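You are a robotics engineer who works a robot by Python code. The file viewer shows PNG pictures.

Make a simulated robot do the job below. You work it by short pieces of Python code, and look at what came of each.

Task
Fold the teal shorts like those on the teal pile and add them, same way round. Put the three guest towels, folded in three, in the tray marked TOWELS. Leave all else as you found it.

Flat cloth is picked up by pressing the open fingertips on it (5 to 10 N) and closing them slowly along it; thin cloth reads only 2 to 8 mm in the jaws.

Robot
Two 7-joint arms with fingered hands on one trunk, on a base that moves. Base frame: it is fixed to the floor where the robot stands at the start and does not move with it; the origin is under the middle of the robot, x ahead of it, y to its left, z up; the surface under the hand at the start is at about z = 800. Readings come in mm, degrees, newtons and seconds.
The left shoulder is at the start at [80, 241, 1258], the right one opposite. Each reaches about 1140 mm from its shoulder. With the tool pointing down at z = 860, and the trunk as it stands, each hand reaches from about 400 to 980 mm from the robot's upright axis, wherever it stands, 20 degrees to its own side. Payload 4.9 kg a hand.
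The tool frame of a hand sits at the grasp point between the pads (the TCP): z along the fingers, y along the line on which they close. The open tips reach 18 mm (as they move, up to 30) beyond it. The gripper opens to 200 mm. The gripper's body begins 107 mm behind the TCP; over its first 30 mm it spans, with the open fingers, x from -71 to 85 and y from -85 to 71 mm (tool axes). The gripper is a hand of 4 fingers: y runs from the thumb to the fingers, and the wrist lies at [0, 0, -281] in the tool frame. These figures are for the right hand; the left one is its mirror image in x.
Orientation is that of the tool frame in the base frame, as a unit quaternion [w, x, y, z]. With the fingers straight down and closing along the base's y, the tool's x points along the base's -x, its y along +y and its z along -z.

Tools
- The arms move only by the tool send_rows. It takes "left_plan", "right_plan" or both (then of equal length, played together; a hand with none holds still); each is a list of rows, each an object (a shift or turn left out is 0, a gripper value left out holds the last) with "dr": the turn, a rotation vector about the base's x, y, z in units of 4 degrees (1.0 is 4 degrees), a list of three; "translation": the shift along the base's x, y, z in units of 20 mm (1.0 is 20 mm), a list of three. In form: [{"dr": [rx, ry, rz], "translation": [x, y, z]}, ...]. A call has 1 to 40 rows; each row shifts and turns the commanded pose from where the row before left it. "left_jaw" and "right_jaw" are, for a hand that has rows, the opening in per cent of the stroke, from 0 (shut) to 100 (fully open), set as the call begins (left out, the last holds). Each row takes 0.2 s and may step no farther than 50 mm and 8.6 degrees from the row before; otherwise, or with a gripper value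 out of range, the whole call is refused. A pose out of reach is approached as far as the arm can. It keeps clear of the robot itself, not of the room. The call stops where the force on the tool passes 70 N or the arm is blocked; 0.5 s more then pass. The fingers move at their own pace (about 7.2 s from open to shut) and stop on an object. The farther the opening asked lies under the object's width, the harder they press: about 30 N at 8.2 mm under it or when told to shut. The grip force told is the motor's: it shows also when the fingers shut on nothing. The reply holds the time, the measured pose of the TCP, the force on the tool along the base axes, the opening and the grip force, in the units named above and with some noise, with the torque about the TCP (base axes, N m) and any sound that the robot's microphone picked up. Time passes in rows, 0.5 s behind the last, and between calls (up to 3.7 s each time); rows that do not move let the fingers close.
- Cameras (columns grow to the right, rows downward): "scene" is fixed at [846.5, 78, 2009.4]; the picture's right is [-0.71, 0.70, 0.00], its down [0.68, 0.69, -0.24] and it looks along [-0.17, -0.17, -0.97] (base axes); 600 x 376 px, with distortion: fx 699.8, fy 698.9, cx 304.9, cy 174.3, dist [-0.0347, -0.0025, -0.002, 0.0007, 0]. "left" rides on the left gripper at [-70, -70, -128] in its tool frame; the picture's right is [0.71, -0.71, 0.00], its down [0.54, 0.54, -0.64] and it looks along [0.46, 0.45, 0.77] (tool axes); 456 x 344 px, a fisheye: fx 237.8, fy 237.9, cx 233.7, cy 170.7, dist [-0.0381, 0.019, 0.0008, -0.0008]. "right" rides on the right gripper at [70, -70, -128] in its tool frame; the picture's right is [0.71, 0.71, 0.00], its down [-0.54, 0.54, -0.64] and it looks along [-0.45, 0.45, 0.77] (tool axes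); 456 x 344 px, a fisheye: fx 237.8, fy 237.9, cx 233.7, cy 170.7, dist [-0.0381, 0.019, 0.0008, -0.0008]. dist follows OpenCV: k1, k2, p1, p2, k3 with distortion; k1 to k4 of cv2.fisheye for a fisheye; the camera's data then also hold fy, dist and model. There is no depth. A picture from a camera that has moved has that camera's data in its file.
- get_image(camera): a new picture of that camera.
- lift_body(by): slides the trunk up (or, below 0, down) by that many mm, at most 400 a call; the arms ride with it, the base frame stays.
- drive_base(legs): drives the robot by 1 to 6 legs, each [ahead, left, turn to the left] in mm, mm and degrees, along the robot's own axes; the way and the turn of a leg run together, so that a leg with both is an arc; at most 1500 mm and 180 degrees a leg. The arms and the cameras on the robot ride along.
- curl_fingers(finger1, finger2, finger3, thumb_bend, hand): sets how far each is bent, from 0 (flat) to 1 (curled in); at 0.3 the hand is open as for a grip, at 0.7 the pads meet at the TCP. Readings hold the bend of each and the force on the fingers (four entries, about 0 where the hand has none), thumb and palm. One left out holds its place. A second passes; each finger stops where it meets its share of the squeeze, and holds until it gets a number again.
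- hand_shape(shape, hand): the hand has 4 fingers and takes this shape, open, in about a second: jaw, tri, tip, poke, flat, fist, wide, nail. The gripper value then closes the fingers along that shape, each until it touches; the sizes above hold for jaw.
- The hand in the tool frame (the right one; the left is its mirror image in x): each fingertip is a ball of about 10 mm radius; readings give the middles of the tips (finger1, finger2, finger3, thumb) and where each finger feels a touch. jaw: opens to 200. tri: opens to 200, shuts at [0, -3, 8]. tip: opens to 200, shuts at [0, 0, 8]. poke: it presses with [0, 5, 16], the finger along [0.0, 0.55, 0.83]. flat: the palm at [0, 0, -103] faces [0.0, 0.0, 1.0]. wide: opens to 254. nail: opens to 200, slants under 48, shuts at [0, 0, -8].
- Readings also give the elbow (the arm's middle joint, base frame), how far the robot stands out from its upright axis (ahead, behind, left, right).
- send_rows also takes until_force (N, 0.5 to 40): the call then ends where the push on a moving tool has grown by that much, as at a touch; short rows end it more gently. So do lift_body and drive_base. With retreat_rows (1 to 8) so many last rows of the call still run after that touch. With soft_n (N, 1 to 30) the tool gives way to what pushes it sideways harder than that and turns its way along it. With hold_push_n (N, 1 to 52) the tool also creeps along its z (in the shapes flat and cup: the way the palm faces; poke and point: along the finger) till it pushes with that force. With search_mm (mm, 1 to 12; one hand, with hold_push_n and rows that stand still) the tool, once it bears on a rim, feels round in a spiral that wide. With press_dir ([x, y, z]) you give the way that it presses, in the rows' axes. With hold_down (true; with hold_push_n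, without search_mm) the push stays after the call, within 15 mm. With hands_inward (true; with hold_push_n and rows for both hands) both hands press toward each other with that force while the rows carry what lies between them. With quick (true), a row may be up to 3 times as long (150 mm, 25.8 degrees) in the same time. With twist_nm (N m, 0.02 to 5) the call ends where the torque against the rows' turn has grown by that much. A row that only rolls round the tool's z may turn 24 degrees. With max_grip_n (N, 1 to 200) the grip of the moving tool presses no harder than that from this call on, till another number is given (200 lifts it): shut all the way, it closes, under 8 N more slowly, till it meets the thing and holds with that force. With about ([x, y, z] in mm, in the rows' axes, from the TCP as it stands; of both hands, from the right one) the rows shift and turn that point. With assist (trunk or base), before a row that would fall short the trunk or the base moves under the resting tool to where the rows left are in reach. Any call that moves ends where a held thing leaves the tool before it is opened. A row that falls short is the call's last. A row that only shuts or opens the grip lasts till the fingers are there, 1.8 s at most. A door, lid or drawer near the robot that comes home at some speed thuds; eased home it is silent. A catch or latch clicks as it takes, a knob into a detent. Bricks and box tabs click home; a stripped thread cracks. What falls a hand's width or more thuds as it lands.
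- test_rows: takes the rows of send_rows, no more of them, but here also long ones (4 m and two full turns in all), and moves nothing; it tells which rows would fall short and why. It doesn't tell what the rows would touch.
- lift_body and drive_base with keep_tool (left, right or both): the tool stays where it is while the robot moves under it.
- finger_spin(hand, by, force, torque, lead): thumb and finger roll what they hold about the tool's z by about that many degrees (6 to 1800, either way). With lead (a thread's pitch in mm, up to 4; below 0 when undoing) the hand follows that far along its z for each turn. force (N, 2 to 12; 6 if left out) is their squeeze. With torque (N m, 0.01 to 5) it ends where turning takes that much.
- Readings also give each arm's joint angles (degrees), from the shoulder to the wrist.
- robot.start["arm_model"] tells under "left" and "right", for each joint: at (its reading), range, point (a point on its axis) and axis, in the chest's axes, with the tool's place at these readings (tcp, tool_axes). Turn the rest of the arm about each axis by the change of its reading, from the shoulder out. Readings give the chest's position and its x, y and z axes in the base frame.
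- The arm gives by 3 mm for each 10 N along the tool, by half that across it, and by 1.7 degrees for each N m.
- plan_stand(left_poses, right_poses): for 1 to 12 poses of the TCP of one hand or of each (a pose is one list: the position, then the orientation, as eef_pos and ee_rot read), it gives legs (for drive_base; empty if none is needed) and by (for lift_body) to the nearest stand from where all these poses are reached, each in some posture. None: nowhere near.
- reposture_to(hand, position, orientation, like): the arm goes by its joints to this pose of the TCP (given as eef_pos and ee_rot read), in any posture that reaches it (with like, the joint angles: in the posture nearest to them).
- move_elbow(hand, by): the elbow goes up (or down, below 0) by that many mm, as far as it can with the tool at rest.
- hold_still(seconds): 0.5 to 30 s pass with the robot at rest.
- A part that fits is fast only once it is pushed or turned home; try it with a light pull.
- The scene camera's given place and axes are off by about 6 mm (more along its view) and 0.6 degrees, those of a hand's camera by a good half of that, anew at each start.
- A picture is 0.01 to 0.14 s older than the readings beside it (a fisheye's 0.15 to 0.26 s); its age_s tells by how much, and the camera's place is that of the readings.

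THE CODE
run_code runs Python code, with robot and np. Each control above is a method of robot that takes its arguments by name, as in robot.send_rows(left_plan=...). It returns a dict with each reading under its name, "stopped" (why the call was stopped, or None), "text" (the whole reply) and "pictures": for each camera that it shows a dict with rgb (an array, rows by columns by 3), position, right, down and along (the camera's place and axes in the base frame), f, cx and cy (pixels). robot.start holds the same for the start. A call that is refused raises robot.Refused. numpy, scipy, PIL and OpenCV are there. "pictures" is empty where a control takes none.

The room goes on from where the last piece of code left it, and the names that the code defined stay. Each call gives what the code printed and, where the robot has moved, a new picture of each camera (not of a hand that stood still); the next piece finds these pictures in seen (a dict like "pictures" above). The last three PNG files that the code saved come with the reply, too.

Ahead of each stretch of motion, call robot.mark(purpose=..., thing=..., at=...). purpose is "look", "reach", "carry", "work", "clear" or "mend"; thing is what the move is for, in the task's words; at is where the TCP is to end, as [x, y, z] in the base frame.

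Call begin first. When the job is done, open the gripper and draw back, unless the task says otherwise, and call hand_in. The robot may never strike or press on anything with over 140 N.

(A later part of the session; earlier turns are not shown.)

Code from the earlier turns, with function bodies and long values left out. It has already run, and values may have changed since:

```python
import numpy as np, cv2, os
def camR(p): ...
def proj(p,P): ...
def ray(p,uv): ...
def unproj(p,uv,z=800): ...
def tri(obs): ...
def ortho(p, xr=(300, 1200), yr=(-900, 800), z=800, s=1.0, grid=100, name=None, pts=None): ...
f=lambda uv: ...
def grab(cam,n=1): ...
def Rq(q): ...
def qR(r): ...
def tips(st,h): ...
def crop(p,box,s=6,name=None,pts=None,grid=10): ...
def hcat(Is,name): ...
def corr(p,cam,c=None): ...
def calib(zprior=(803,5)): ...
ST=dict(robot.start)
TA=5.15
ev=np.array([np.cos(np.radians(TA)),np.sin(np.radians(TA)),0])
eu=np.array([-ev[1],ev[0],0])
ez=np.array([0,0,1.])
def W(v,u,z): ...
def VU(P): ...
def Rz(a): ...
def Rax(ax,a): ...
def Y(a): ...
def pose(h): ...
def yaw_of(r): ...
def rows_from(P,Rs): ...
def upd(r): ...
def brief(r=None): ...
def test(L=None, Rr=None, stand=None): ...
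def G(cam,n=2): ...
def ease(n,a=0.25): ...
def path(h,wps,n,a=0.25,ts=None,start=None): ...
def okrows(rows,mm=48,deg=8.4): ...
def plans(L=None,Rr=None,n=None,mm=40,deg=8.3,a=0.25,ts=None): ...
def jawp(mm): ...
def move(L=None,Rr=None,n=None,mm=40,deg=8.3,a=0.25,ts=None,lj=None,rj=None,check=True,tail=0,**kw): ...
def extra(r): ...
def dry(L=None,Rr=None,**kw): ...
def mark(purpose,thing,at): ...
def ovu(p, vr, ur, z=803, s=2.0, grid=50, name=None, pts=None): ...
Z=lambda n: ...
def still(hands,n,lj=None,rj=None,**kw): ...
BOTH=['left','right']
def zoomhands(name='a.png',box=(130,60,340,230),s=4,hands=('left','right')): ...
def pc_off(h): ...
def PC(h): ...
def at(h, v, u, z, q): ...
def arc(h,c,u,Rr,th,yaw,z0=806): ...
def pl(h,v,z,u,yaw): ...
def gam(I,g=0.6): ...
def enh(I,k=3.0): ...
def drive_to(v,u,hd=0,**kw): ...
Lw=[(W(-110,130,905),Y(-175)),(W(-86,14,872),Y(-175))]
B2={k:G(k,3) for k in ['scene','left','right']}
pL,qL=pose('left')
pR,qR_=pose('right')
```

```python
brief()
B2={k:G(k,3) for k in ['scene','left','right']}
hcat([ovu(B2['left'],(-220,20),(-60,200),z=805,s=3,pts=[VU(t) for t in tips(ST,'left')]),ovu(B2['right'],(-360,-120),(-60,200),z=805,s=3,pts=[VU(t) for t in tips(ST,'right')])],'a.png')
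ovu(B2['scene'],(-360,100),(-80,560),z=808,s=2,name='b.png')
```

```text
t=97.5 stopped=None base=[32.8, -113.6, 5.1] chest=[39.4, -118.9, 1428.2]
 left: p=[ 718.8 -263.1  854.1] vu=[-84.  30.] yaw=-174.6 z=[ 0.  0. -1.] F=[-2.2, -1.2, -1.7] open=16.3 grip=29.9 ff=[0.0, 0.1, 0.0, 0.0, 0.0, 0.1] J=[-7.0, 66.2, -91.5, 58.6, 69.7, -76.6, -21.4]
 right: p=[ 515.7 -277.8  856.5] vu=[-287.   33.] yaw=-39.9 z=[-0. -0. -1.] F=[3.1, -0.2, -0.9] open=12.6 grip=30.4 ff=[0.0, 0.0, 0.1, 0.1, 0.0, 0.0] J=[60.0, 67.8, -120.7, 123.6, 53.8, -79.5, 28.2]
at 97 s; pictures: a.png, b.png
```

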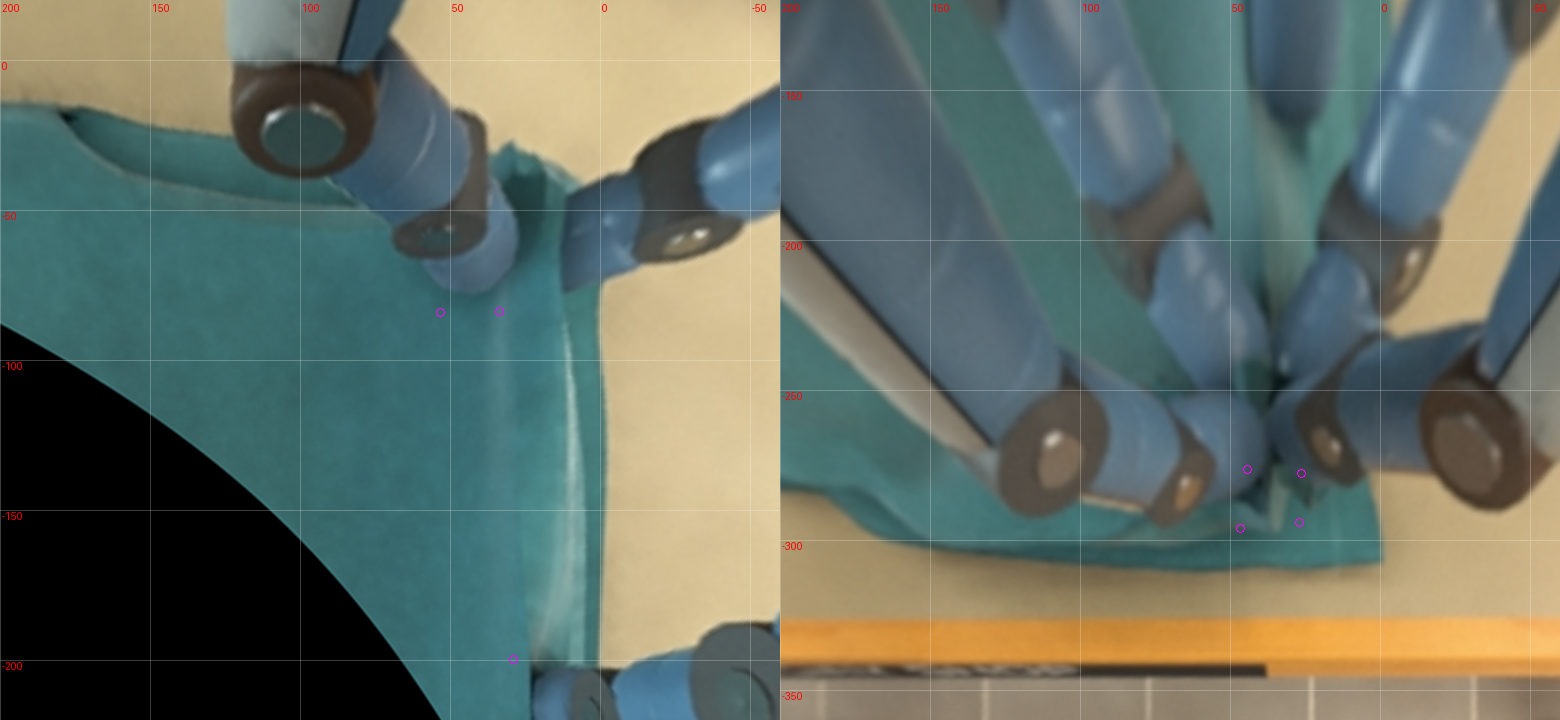

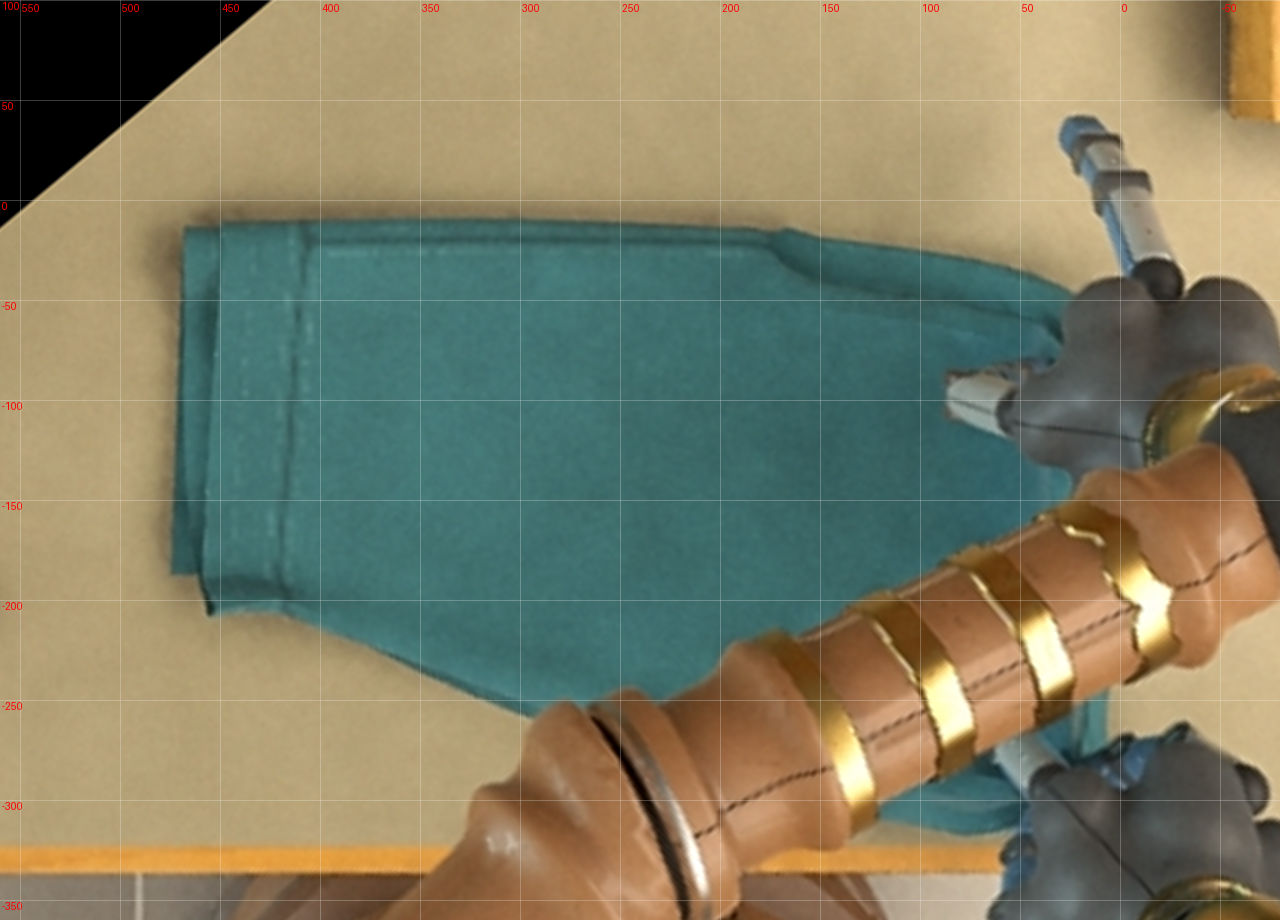

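```python
mark('mend','teal shorts',W(-284,52,834))
r=move([(W(-86,45,834),None)],[(W(-286,53,835),None)],n=4)
r=still(BOTH,7,lj=46,rj=58)
B2={k:G(k,3) for k in ['scene','left','right']}
hcat([ovu(B2['left'],(-220,20),(-60,200),z=806,s=3,pts=[VU(t) for t in tips(ST,'left')]),ovu(B2['right'],(-360,-120),(-60,200),z=806,s=3,pts=[VU(t) for t in tips(ST,'right')])],'b.png')
zoomhands()
```

```text
rows 4
t=98.8 stopped=None base=[32.8, -113.6, 5.1] chest=[39.4, -118.8, 1428.2]
 left: p=[ 715.7 -248.   834.5] vu=[-86.  45.] yaw=-174.7 z=[ 0.  0. -1.] F=[-1.9, -2.1, 1.2] open=16.3 grip=30.1 ff=[0.0, 0.0, 0.0, 0.0, 0.0, 0.1] J=[-5.3, 64.7, -92.2, 59.3, 68.4, -75.6, -21.9]
 right: p=[ 514.9 -257.8  834.3] vu=[-286.   53.] yaw=-39.9 z=[-0. -0. -1.] F=[0.7, -0.5, 2.0] open=12.6 grip=30.1 ff=[0.0, 0.0, 0.0, 0.0, 0.0, 0.0] J=[57.5, 65.2, -121.4, 120.9, 51.9, -79.1, 29.3]
  > left joints allow a turn about the tool's z of: [150.0, -200.0]
  > right joints allow a turn about the tool's z of: [190.0, -230.0]
t=101.2 stopped=None base=[32.8, -113.6, 5.1] chest=[39.4, -118.8, 1428.2]
 left: p=[ 715.7 -248.   834.4] vu=[-86.  45.] yaw=-174.8 z=[ 0.  0. -1.] F=[-1.3, -1.3, 0.8] open=45.9 grip=0.0 ff=[0.1, 0.1, 0.1, 0.1, 0.0, 0.1] J=[-5.3, 64.7, -92.2, 59.3, 68.4, -75.6, -21.9]
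 right: p=[ 514.8 -257.8  834.4] vu=[-287.   53.] yaw=-39.9 z=[-0. -0. -1.] F=[0.2, -0.3, 1.4] open=51.8 grip=0.9 ff=[0.0, 0.1, 0.0, 0.1, 0.1, 0.0] J=[57.6, 65.2, -121.4, 120.9, 51.9, -79.1, 29.2]
  > left joints allow a turn about the tool's z of: [150.0, -200.0]
  > right joints allow a turn about the tool's z of: [190.0, -230.0]
at 101 s; pictures: scene, right, left, b.png, a.png
```

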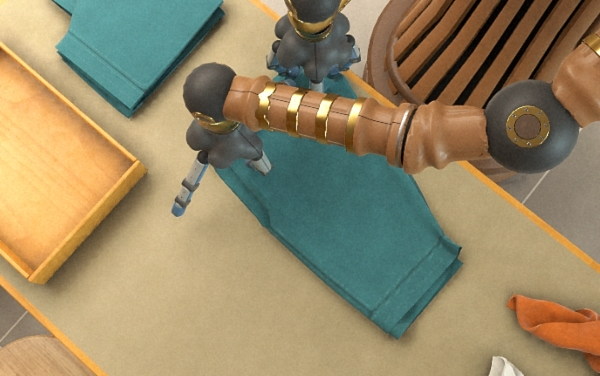

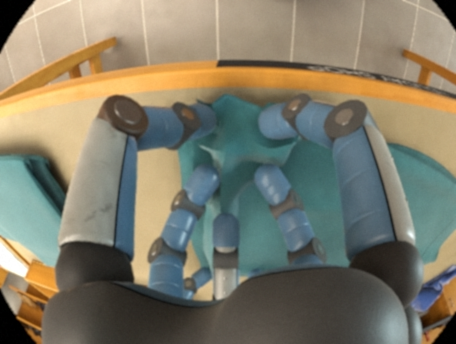

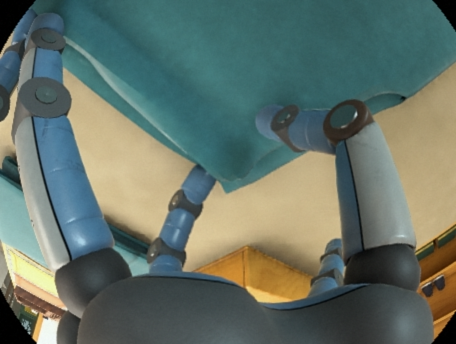

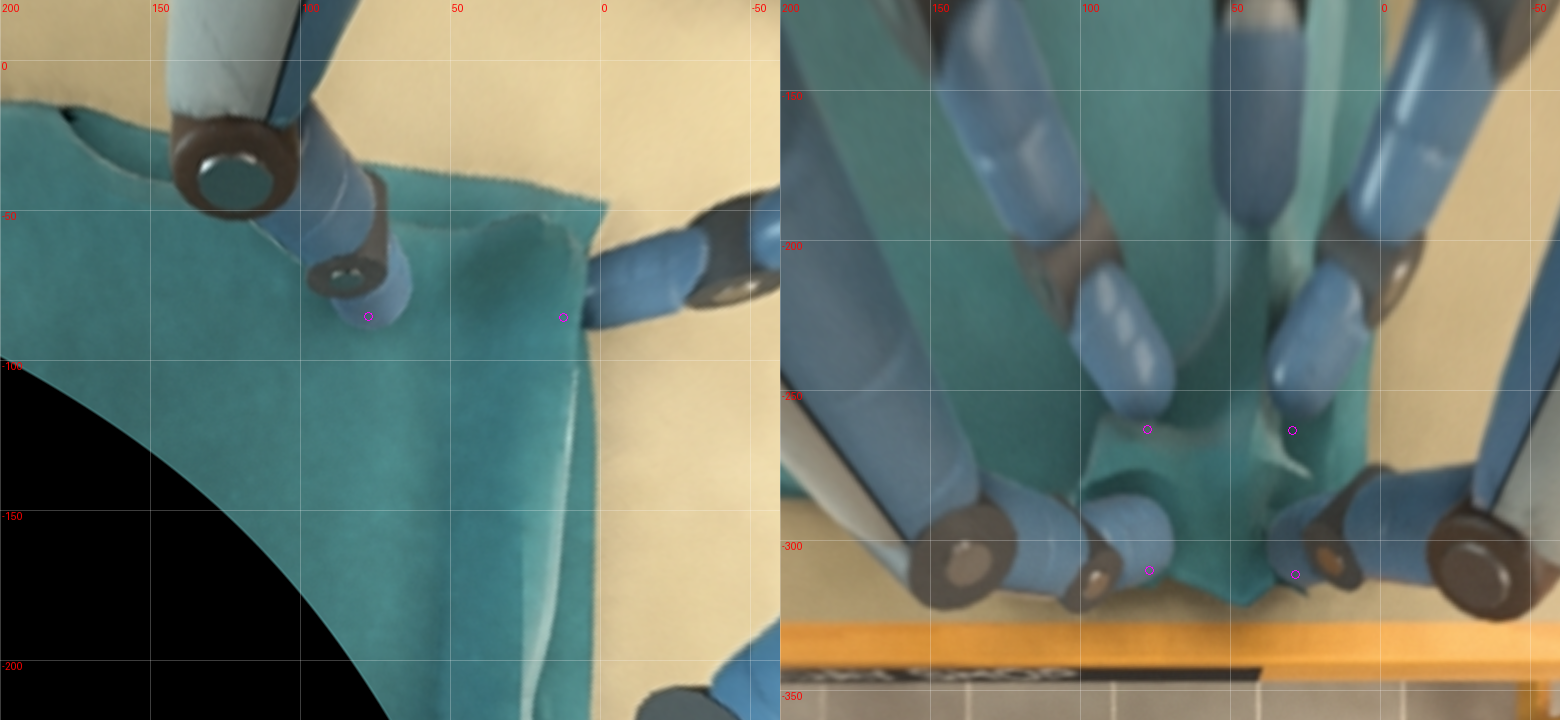

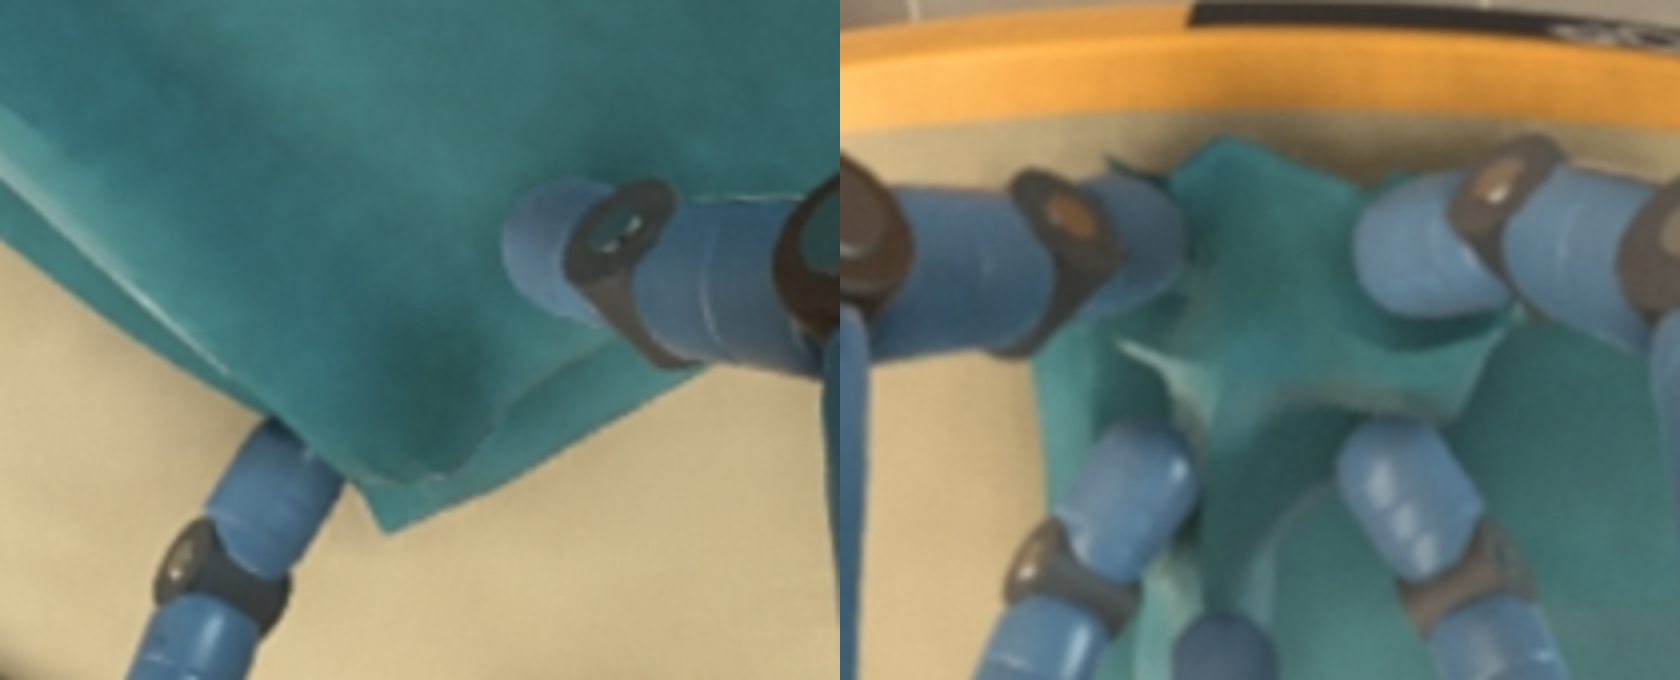

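```python
mark('mend','teal shorts',W(-283,39,822))
r=move([(W(-84,42,828),None)],[(W(-282,39,829),None)],n=4)
r=still(BOTH,9,hold_push_n=10)
zoomhands('b.png')
r=still(BOTH,10,lj=0,rj=0,hold_push_n=10)
print(ST['left_fingertips'],ST['right_fingertips'])
zoomhands()
```

```text
rows 4
t=102.5 stopped=None base=[32.8, -113.6, 5.1] chest=[39.3, -118.9, 1428.2]
 left: p=[ 717.5 -250.5  828.3] vu=[-84.  42.] yaw=-174.7 z=[ 0.  0. -1.] F=[-2.7, -1.2, 1.5] open=45.9 grip=0.0 ff=[0.0, 0.0, 0.0, 0.0, 0.1, 0.0] J=[-6.2, 64.3, -91.9, 57.7, 68.4, -75.0, -22.6]
 right: p=[ 520.5 -272.   829.3] vu=[-282.   38.] yaw=-39.9 z=[-0.  0. -1.] F=[-0.1, 0.5, 0.7] open=55.9 grip=0.2 ff=[0.0, 0.0, 0.1, 0.1, 0.0, 0.0] J=[59.0, 65.8, -122.0, 120.1, 52.2, -77.8, 27.3]
  > left joints allow a turn about the tool's z of: [150.0, -200.0]
  > right joints allow a turn about the tool's z of: [190.0, -230.0]
t=104.9 stopped=None base=[32.8, -113.6, 5.1] chest=[37.6, -118.4, 1428.2]
 left: p=[ 717.6 -250.4  821.4] vu=[-84.  42.] yaw=-174.8 z=[ 0.    0.01 -1.  ] F=[-2.8, 1.8, 9.4] open=45.1 grip=0.0 ff=[0.0, 0.1, 0.0, 0.0, 0.0, 0.0] J=[-7.3, 63.9, -91.7, 55.7, 68.2, -74.8, -23.4]
 right: p=[ 520.8 -271.   821.8] vu=[-282.   39.] yaw=-39.9 z=[ 0.    0.01 -1.  ] F=[-0.1, -1.4, 10.3] open=57.0 grip=0.0 ff=[0.0, 0.0, 0.1, 0.1, 0.0, 0.0] J=[59.2, 65.2, -122.5, 119.2, 51.6, -76.8, 26.7]
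  > left joints allow a turn about the tool's z of: [150.0, -210.0]
  > right joints allow a turn about the tool's z of: [190.0, -220.0]
t=109.9 stopped=None base=[32.8, -113.6, 5.1] chest=[37.5, -118.7, 1428.3]
 left: p=[ 717.2 -250.9  819. ] vu=[-84.  42.] yaw=-175.0 z=[-0.    0.01 -1.  ] F=[-0.4, -0.4, 7.7] open=16.6 grip=30.4 ff=[0.1, 0.0, 0.0, 0.0, 0.0, 0.1] J=[-7.2, 63.6, -91.4, 55.5, 68.1, -74.5, -23.9]
 right: p=[ 521.1 -271.5  820. ] vu=[-282.   39.] yaw=-39.9 z=[ 0.  0. -1.] F=[0.0, -2.6, 10.7] open=10.7 grip=29.7 ff=[0.0, 0.0, 0.1, 0.0, 0.1, 0.0] J=[58.9, 65.1, -122.5, 118.9, 51.5, -77.1, 26.9]
  > left joints allow a turn about the tool's z of: [150.0, -210.0]
  > right joints allow a turn about the tool's z of: [190.0, -220.0]
[[-119.7, -1.0, 3.7], [-0.6, -3.6, 4.3], [115.4, -0.2, 6.0], [0.0, -23.8, 5.1]] [[20.2, 2.7, 5.3], [0.6, 22.2, 4.1], [-10.7, 5.3, 7.5], [0.0, -3.2, 5.9]]
at 110 s; pictures: scene, right, left, b.png, a.png
```

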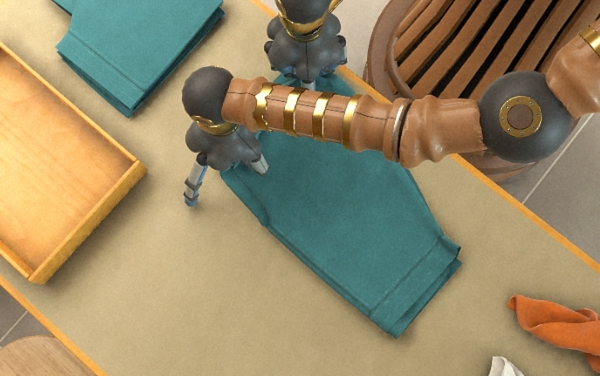

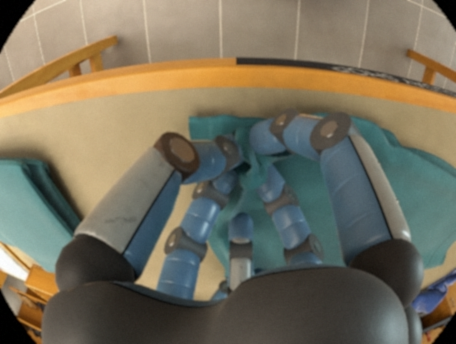

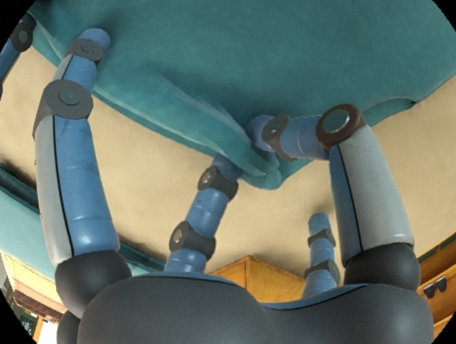

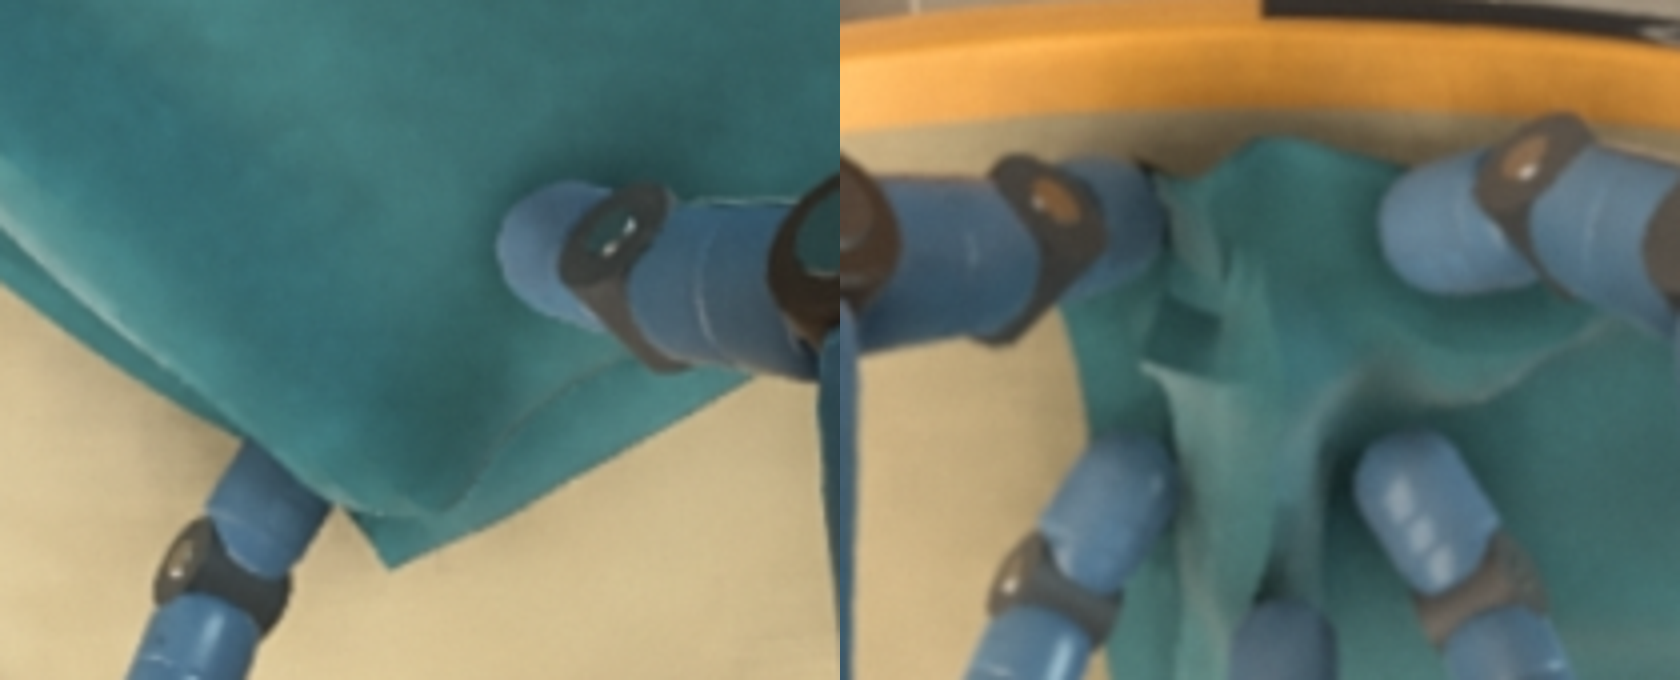

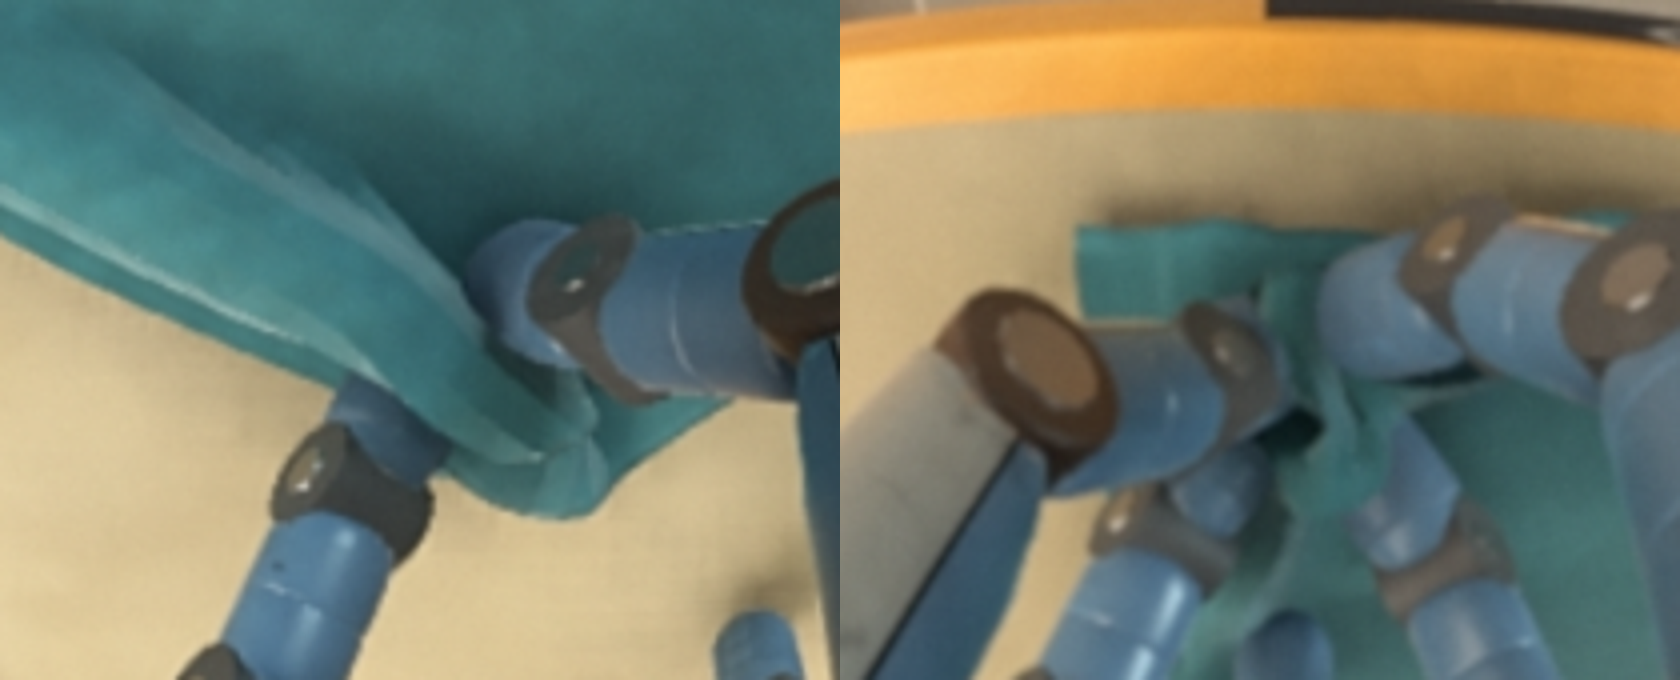

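```python
mark('work','teal shorts',W(-282,350,840))
pL,qL=pose('left'); pR,qR_=pose('right')
r=move([(pL+42*ez+14*eu,None)],[(pR+42*ez+14*eu,None)],n=6)
zoomhands()
B2={k:G(k,2) for k in ['left','right']}
hcat([crop(B2['left'],(0,0,456,300),2,grid=0),crop(B2['right'],(0,0,456,300),2,grid=0)],'b.png')
```

```text
rows 6
t=111.6 stopped=None base=[32.8, -113.6, 5.1] chest=[39.4, -118.5, 1428.2]
 left: p=[ 716.  -236.4  856.7] vu=[-84.  56.] yaw=-174.8 z=[-0.  0. -1.] F=[-2.0, -0.7, 0.7] open=16.3 grip=30.3 ff=[0.1, 0.0, 0.0, 0.0, 0.0, 0.1] J=[-2.6, 65.1, -90.9, 63.6, 67.4, -78.3, -21.1]
 right: p=[ 519.1 -257.8  859.2] vu=[-282.   53.] yaw=-39.9 z=[-0. -0. -1.] F=[2.4, 0.3, -1.0] open=10.7 grip=29.8 ff=[0.1, 0.1, 0.0, 0.1, 0.0, 0.1] J=[57.7, 66.3, -119.0, 122.9, 53.9, -81.2, 29.3]
  > left joints allow a turn about the tool's z of: [150.0, -210.0]
  > right joints allow a turn about the tool's z of: [180.0, -230.0]
at 112 s; pictures: scene, right, left, a.png, b.png
```

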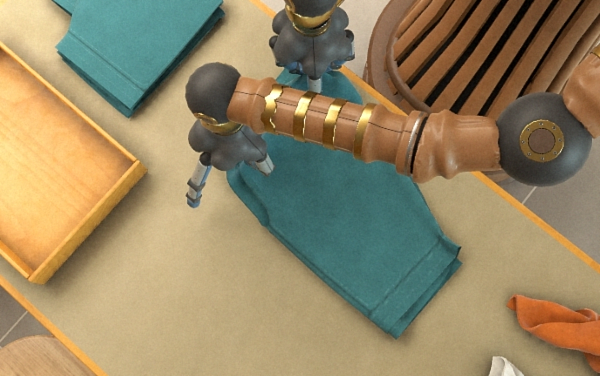

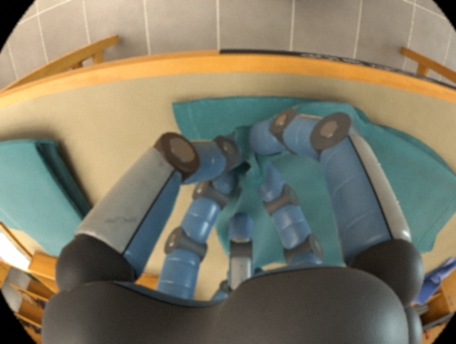

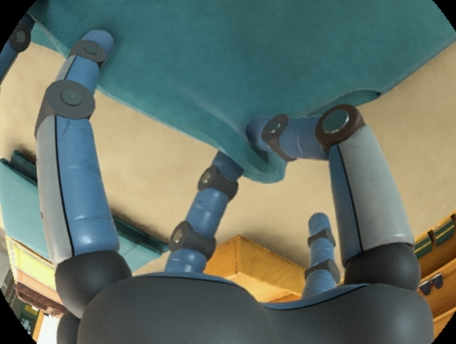

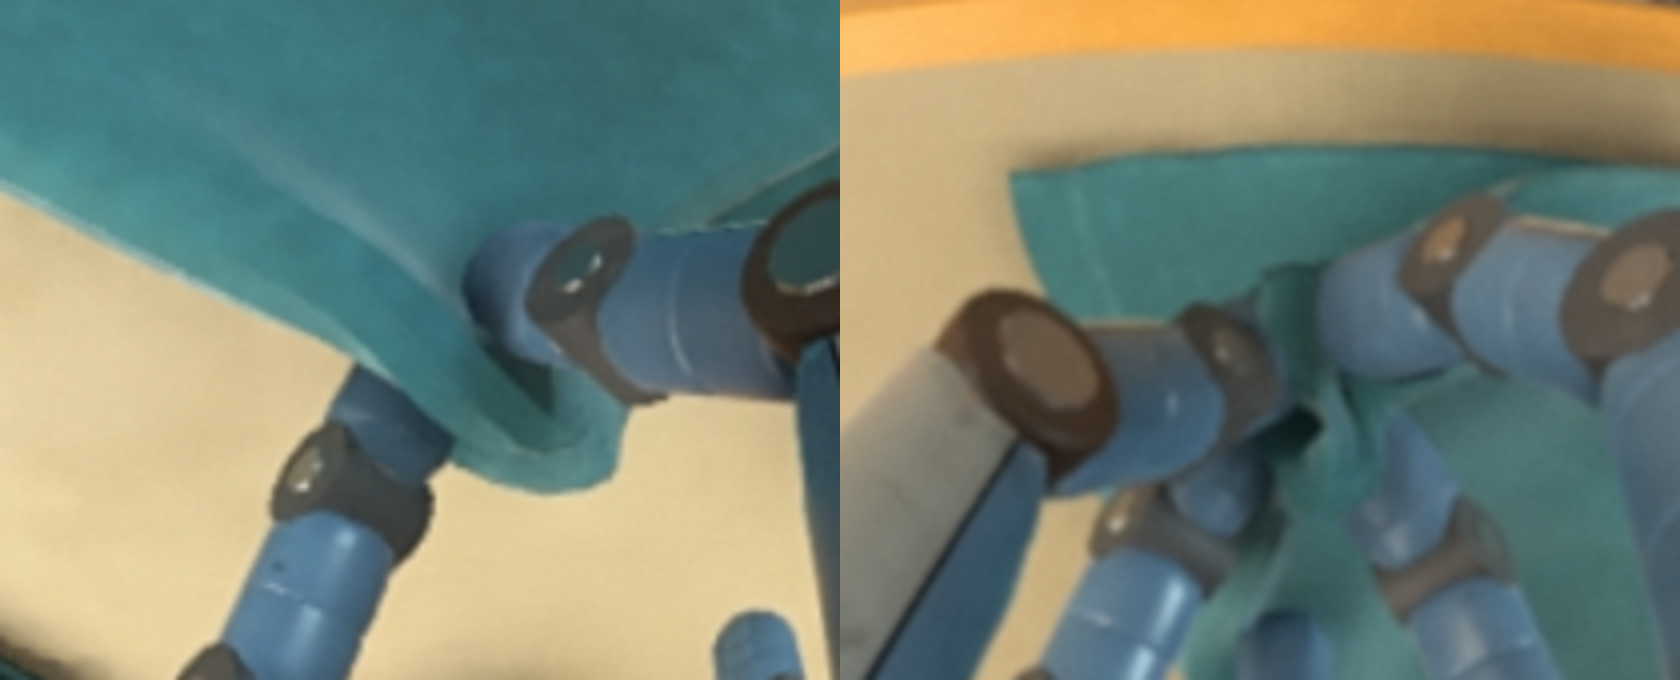

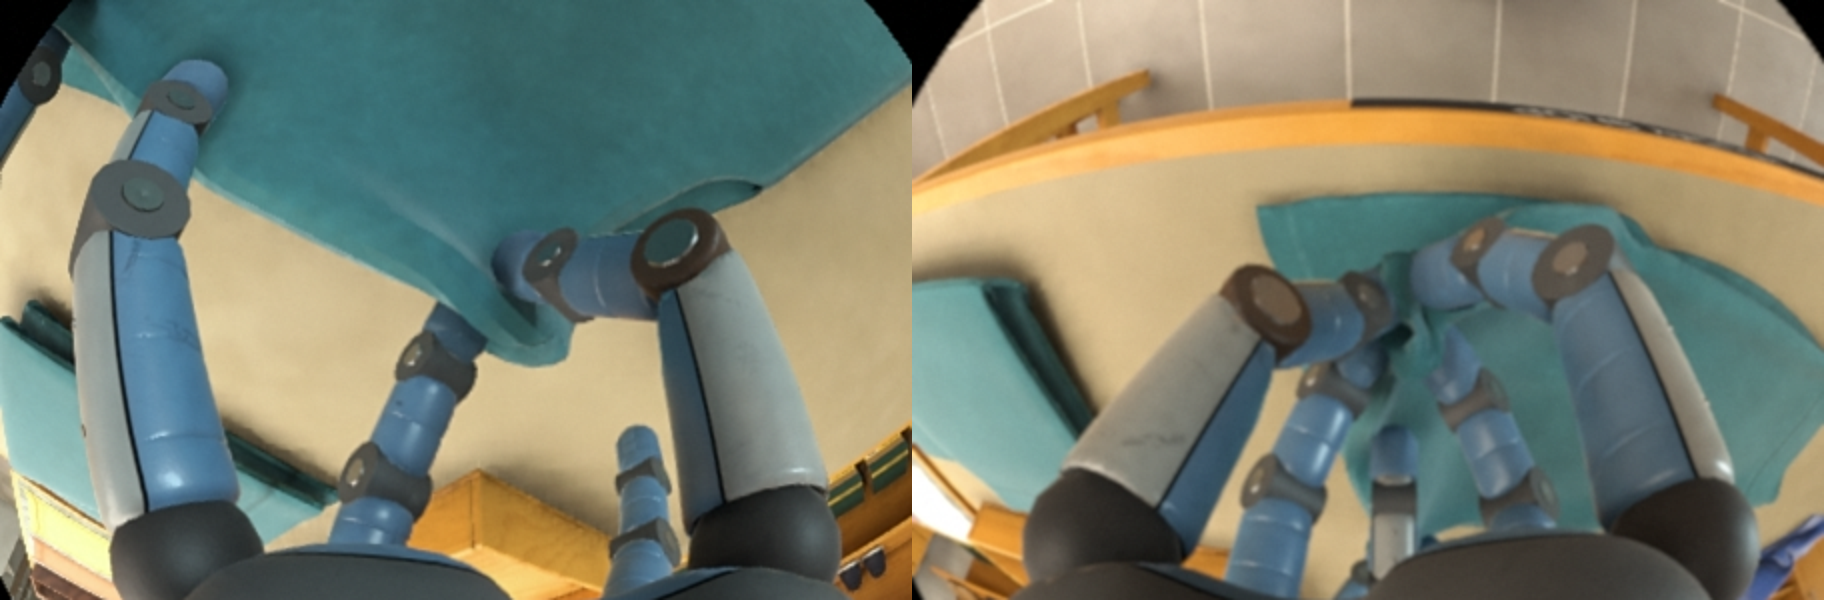

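```python
mark('mend','teal shorts',W(-282,38,872))
r=move(None,[(W(-288,44,836),None)],n=4)
r=still(['right'],6,rj=50)
r=move(None,[(W(-288,42,856),None),(W(-286,38,880),Y(-22))],n=5)
r=upd(robot.hand_shape(shape='tip',hand='right')); brief()
B2={k:G(k,3) for k in ['right']}
hcat([ovu(B2['right'],(-360,-120),(-60,200),z=806,s=3,pts=[VU(t) for t in tips(ST,'right')]),crop(B2['right'],(120,20,360,260),3,grid=20)],'b.png')
```

```text
rows 4
t=112.8 stopped=None base=[32.8, -113.6, 5.1] chest=[39.4, -118.7, 1428.2]
 left: p=[ 714.8 -237.   855.7] vu=[-86.  56.] yaw=-174.7 z=[-0.  0. -1.] F=[-4.3, -1.6, -0.2] open=16.3 grip=30.3 ff=[0.0, 0.0, 0.0, 0.1, 0.0, 0.1] J=[-2.6, 65.0, -91.0, 63.7, 67.4, -78.3, -20.9]
 right: p=[ 515.1 -265.9  836.2] vu=[-287.   45.] yaw=-39.9 z=[ 0.  0. -1.] F=[5.3, 0.4, -0.3] open=10.7 grip=30.0 ff=[0.0, 0.1, 0.0, 0.0, 0.0, 0.0] J=[59.0, 65.3, -121.5, 121.4, 51.7, -79.2, 28.2]
  > right joints allow a turn about the tool's z of: [190.0, -230.0]
t=115.5 stopped=None base=[32.8, -113.6, 5.1] chest=[39.3, -118.7, 1428.2]
 left: p=[ 716.  -236.5  856.4] vu=[-84.  56.] yaw=-174.7 z=[ 0.  0. -1.] F=[-0.3, -1.1, 1.1] open=16.3 grip=29.9 ff=[0.0, 0.0, 0.0, 0.1, 0.0, 0.1] J=[-2.6, 65.1, -91.0, 63.6, 67.3, -78.3, -21.0]
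 right: p=[ 515.4 -266.   836.5] vu=[-287.   45.] yaw=-39.9 z=[-0. -0. -1.] F=[0.4, -0.9, -1.0] open=50.0 grip=0.1 ff=[0.1, 0.0, 0.0, 0.0, 0.1, 0.0] J=[58.9, 65.4, -121.4, 121.3, 52.0, -79.3, 28.2]
  > right joints allow a turn about the tool's z of: [190.0, -230.0]
rows 5
t=116.9 stopped=None base=[32.8, -113.6, 5.1] chest=[39.4, -118.8, 1428.2]
 left: p=[ 716.  -236.5  856.4] vu=[-84.  56.] yaw=-174.7 z=[ 0.  0. -1.] F=[-0.5, -1.0, 0.9] open=16.3 grip=30.0 ff=[0.0, 0.0, 0.0, 0.0, 0.0, 0.0] J=[-2.6, 65.0, -91.0, 63.6, 67.3, -78.3, -21.0]
 right: p=[ 515.3 -274.1  878.9] vu=[-288.   37.] yaw=-22.3 z=[-0.  0. -1.] F=[0.2, -0.4, 0.5] open=50.0 grip=0.1 ff=[0.0, 0.0, 0.1, 0.0, 0.0, 0.0] J=[58.1, 71.8, -120.1, 125.7, 56.9, -78.1, 13.3]
  > right joints allow a turn about the tool's z of: [200.0, -210.0]
t=117.8 stopped=None base=[32.8, -113.6, 5.1] chest=[39.4, -118.8, 1428.2]
 left: p=[ 716.  -236.5  856.4] vu=[-84.  56.] yaw=-174.7 z=[ 0.  0. -1.] F=[-0.4, -0.9, 1.2] open=16.3 grip=30.3 ff=[0.1, 0.0, 0.1, 0.1, 0.0, 0.0] J=[-2.6, 65.1, -91.0, 63.6, 67.3, -78.3, -21.0]
 right: p=[ 515.6 -274.1  879.1] vu=[-287.   37.] yaw=-22.4 z=[ 0.  0. -1.] F=[0.3, -0.3, 0.6] open=192.0 grip=0.0 ff=[0.1, 0.0, 0.0, 0.0, 0.0, 0.0] J=[58.2, 71.8, -120.1, 125.7, 56.9, -78.1, 13.4]
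at 118 s; pictures: scene, right, b.png
```

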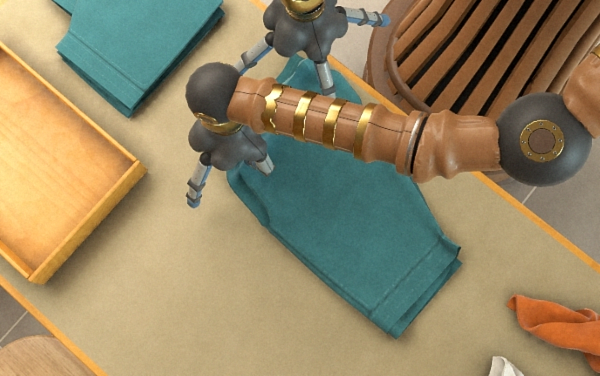

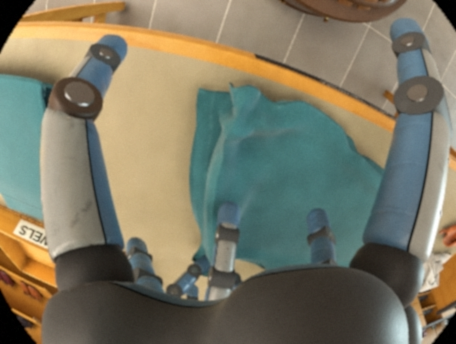

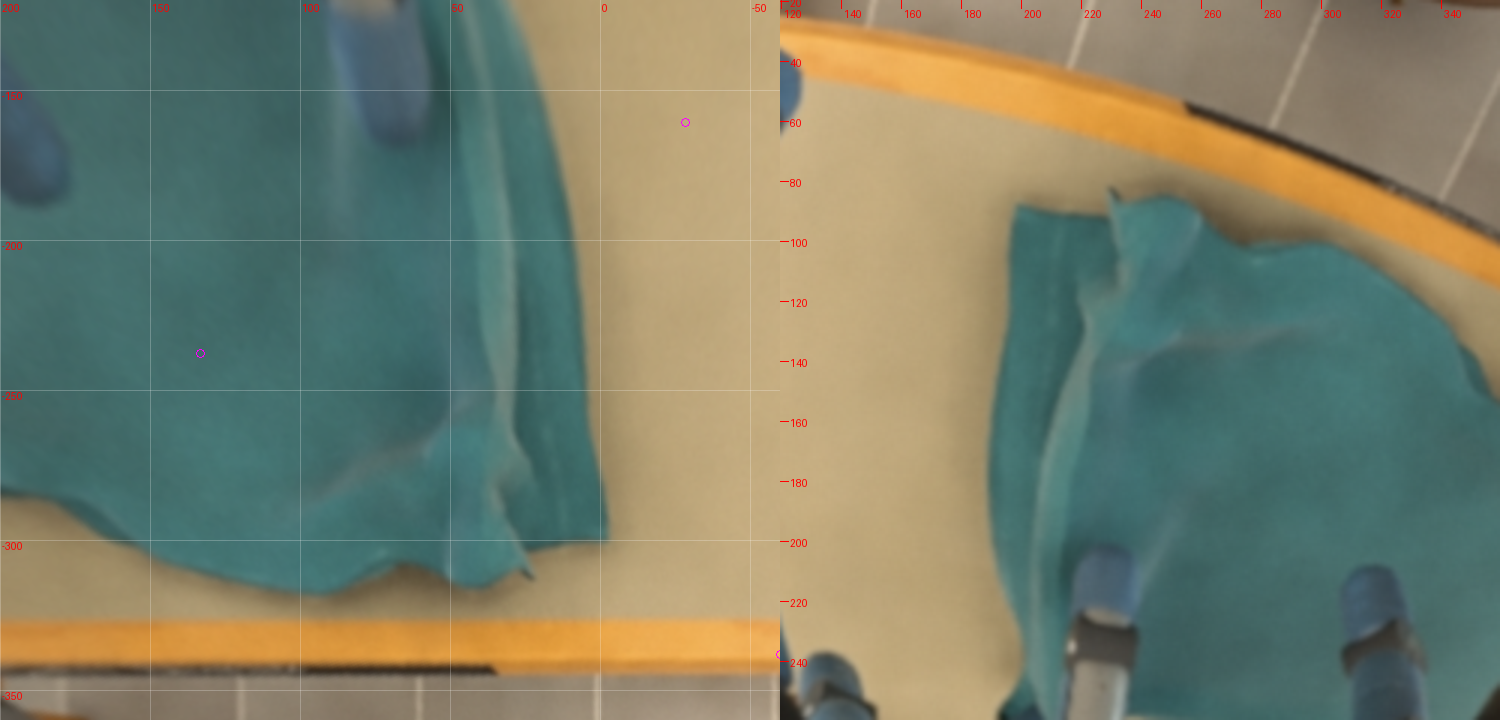

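```python
mark('mend','teal shorts',W(-275,32,822))
r=move(None,[(W(-276,33,866),Y(-16)),(W(-275,32,831),Y(-15))],n=27,rj=56,ts=[0,.8,1])
r=still(['right'],9,hold_push_n=10)
print([VU(t).round() for t in tips(ST,'right')])
zoomhands('b.png',hands=['right'])
r=still(['right'],10,rj=0,hold_push_n=10)
print(ST['right_fingertips'])
zoomhands('c.png',hands=['right'])
mark('work','teal shorts',W(-275,350,840))
pR,qR_=pose('right')
r=move(None,[(pR+40*ez+16*eu+2*ev,None)],n=6)
zoomhands()
```

```text
rows 27
t=123.9 stopped=None base=[32.8, -113.6, 5.1] chest=[39.5, -118.8, 1428.5]
 left: p=[ 716.  -236.5  856.4] vu=[-84.  56.] yaw=-174.7 z=[ 0.  0. -1.] F=[-0.5, -0.9, 1.3] open=16.3 grip=30.0 ff=[0.0, 0.0, 0.0, 0.0, 0.0, 0.0] J=[-2.6, 65.0, -91.0, 63.6, 67.3, -78.3, -21.0]
 right: p=[ 528.3 -278.   831.4] vu=[-275.   32.] yaw=-15.1 z=[ 0. -0. -1.] F=[-0.7, 0.4, 0.3] open=55.9 grip=0.1 ff=[0.1, 0.0, 0.0, 0.0, 0.0, 0.1] J=[56.2, 70.7, -123.9, 119.6, 54.7, -73.1, 4.9]
  > right joints allow a turn about the tool's z of: [220.0, -200.0]
t=126.3 stopped=None base=[32.8, -113.6, 5.1] chest=[38.6, -118.5, 1428.6]
 left: p=[ 715.7 -236.5  856.6] vu=[-85.  56.] yaw=-174.7 z=[ 0.  0. -1.] F=[-0.6, -1.3, 1.3] open=16.3 grip=29.8 ff=[0.0, 0.0, 0.0, 0.0, 0.0, 0.1] J=[-2.6, 65.0, -91.0, 63.5, 67.4, -78.3, -21.1]
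 right: p=[ 528.8 -276.3  821. ] vu=[-274.   33.] yaw=-14.9 z=[ 0.01  0.01 -1.  ] F=[0.9, -1.4, 10.7] open=54.8 grip=0.1 ff=[0.1, 0.0, 0.0, 0.1, 0.1, 0.1] J=[56.4, 69.8, -124.5, 118.5, 53.7, -71.9, 4.4]
  > right joints allow a turn about the tool's z of: [220.0, -200.0]
[array([-412.,   83.]), array([-261.,   67.]), array([-139.,  -17.]), array([-287.,   -1.])]
t=130.5 stopped=None base=[32.8, -113.6, 5.1] chest=[38.9, -118.4, 1428.5]
 left: p=[ 715.8 -236.5  856.5] vu=[-84.  56.] yaw=-174.7 z=[ 0.  0. -1.] F=[-1.8, -1.8, 1.0] open=16.3 grip=30.3 ff=[0.0, 0.0, 0.0, 0.0, 0.0, 0.0] J=[-2.6, 65.0, -91.0, 63.5, 67.4, -78.3, -21.1]
 right: p=[ 529.1 -276.4  817.6] vu=[-274.   33.] yaw=-15.1 z=[ 0.  0. -1.] F=[2.1, 0.2, 9.7] open=18.9 grip=30.1 ff=[0.1, 0.0, 0.0, 0.0, 0.0, 0.0] J=[56.3, 69.5, -124.7, 118.1, 53.5, -71.9, 4.4]
  > right joints allow a turn about the tool's z of: [220.0, -200.0]
[[116.2, 0.1, 6.3], [-0.1, 27.5, 4.1], [-128.8, 0.8, -0.2], [0.0, 4.3, 3.2]]
rows 6
t=132.0 stopped=None base=[32.8, -113.6, 5.1] chest=[39.6, -118.6, 1428.5]
 left: p=[ 716.1 -236.4  856.6] vu=[-84.  56.] yaw=-174.8 z=[ 0.  0. -1.] F=[-1.1, -1.6, 1.1] open=16.3 grip=30.3 ff=[0.0, 0.0, 0.0, 0.0, 0.0, 0.1] J=[-2.6, 65.1, -91.0, 63.6, 67.4, -78.3, -21.0]
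 right: p=[ 529.2 -261.6  854. ] vu=[-273.   48.] yaw=-15.1 z=[ 0. -0. -1.] F=[-0.1, -0.1, -0.7] open=18.1 grip=30.3 ff=[0.0, 0.0, 0.0, 0.0, 0.1, 0.0] J=[54.7, 71.0, -121.2, 121.3, 56.2, -75.8, 6.5]
  > right joints allow a turn about the tool's z of: [210.0, -200.0]
at 134 s; pictures: scene, right, b.png, c.png, a.png
```

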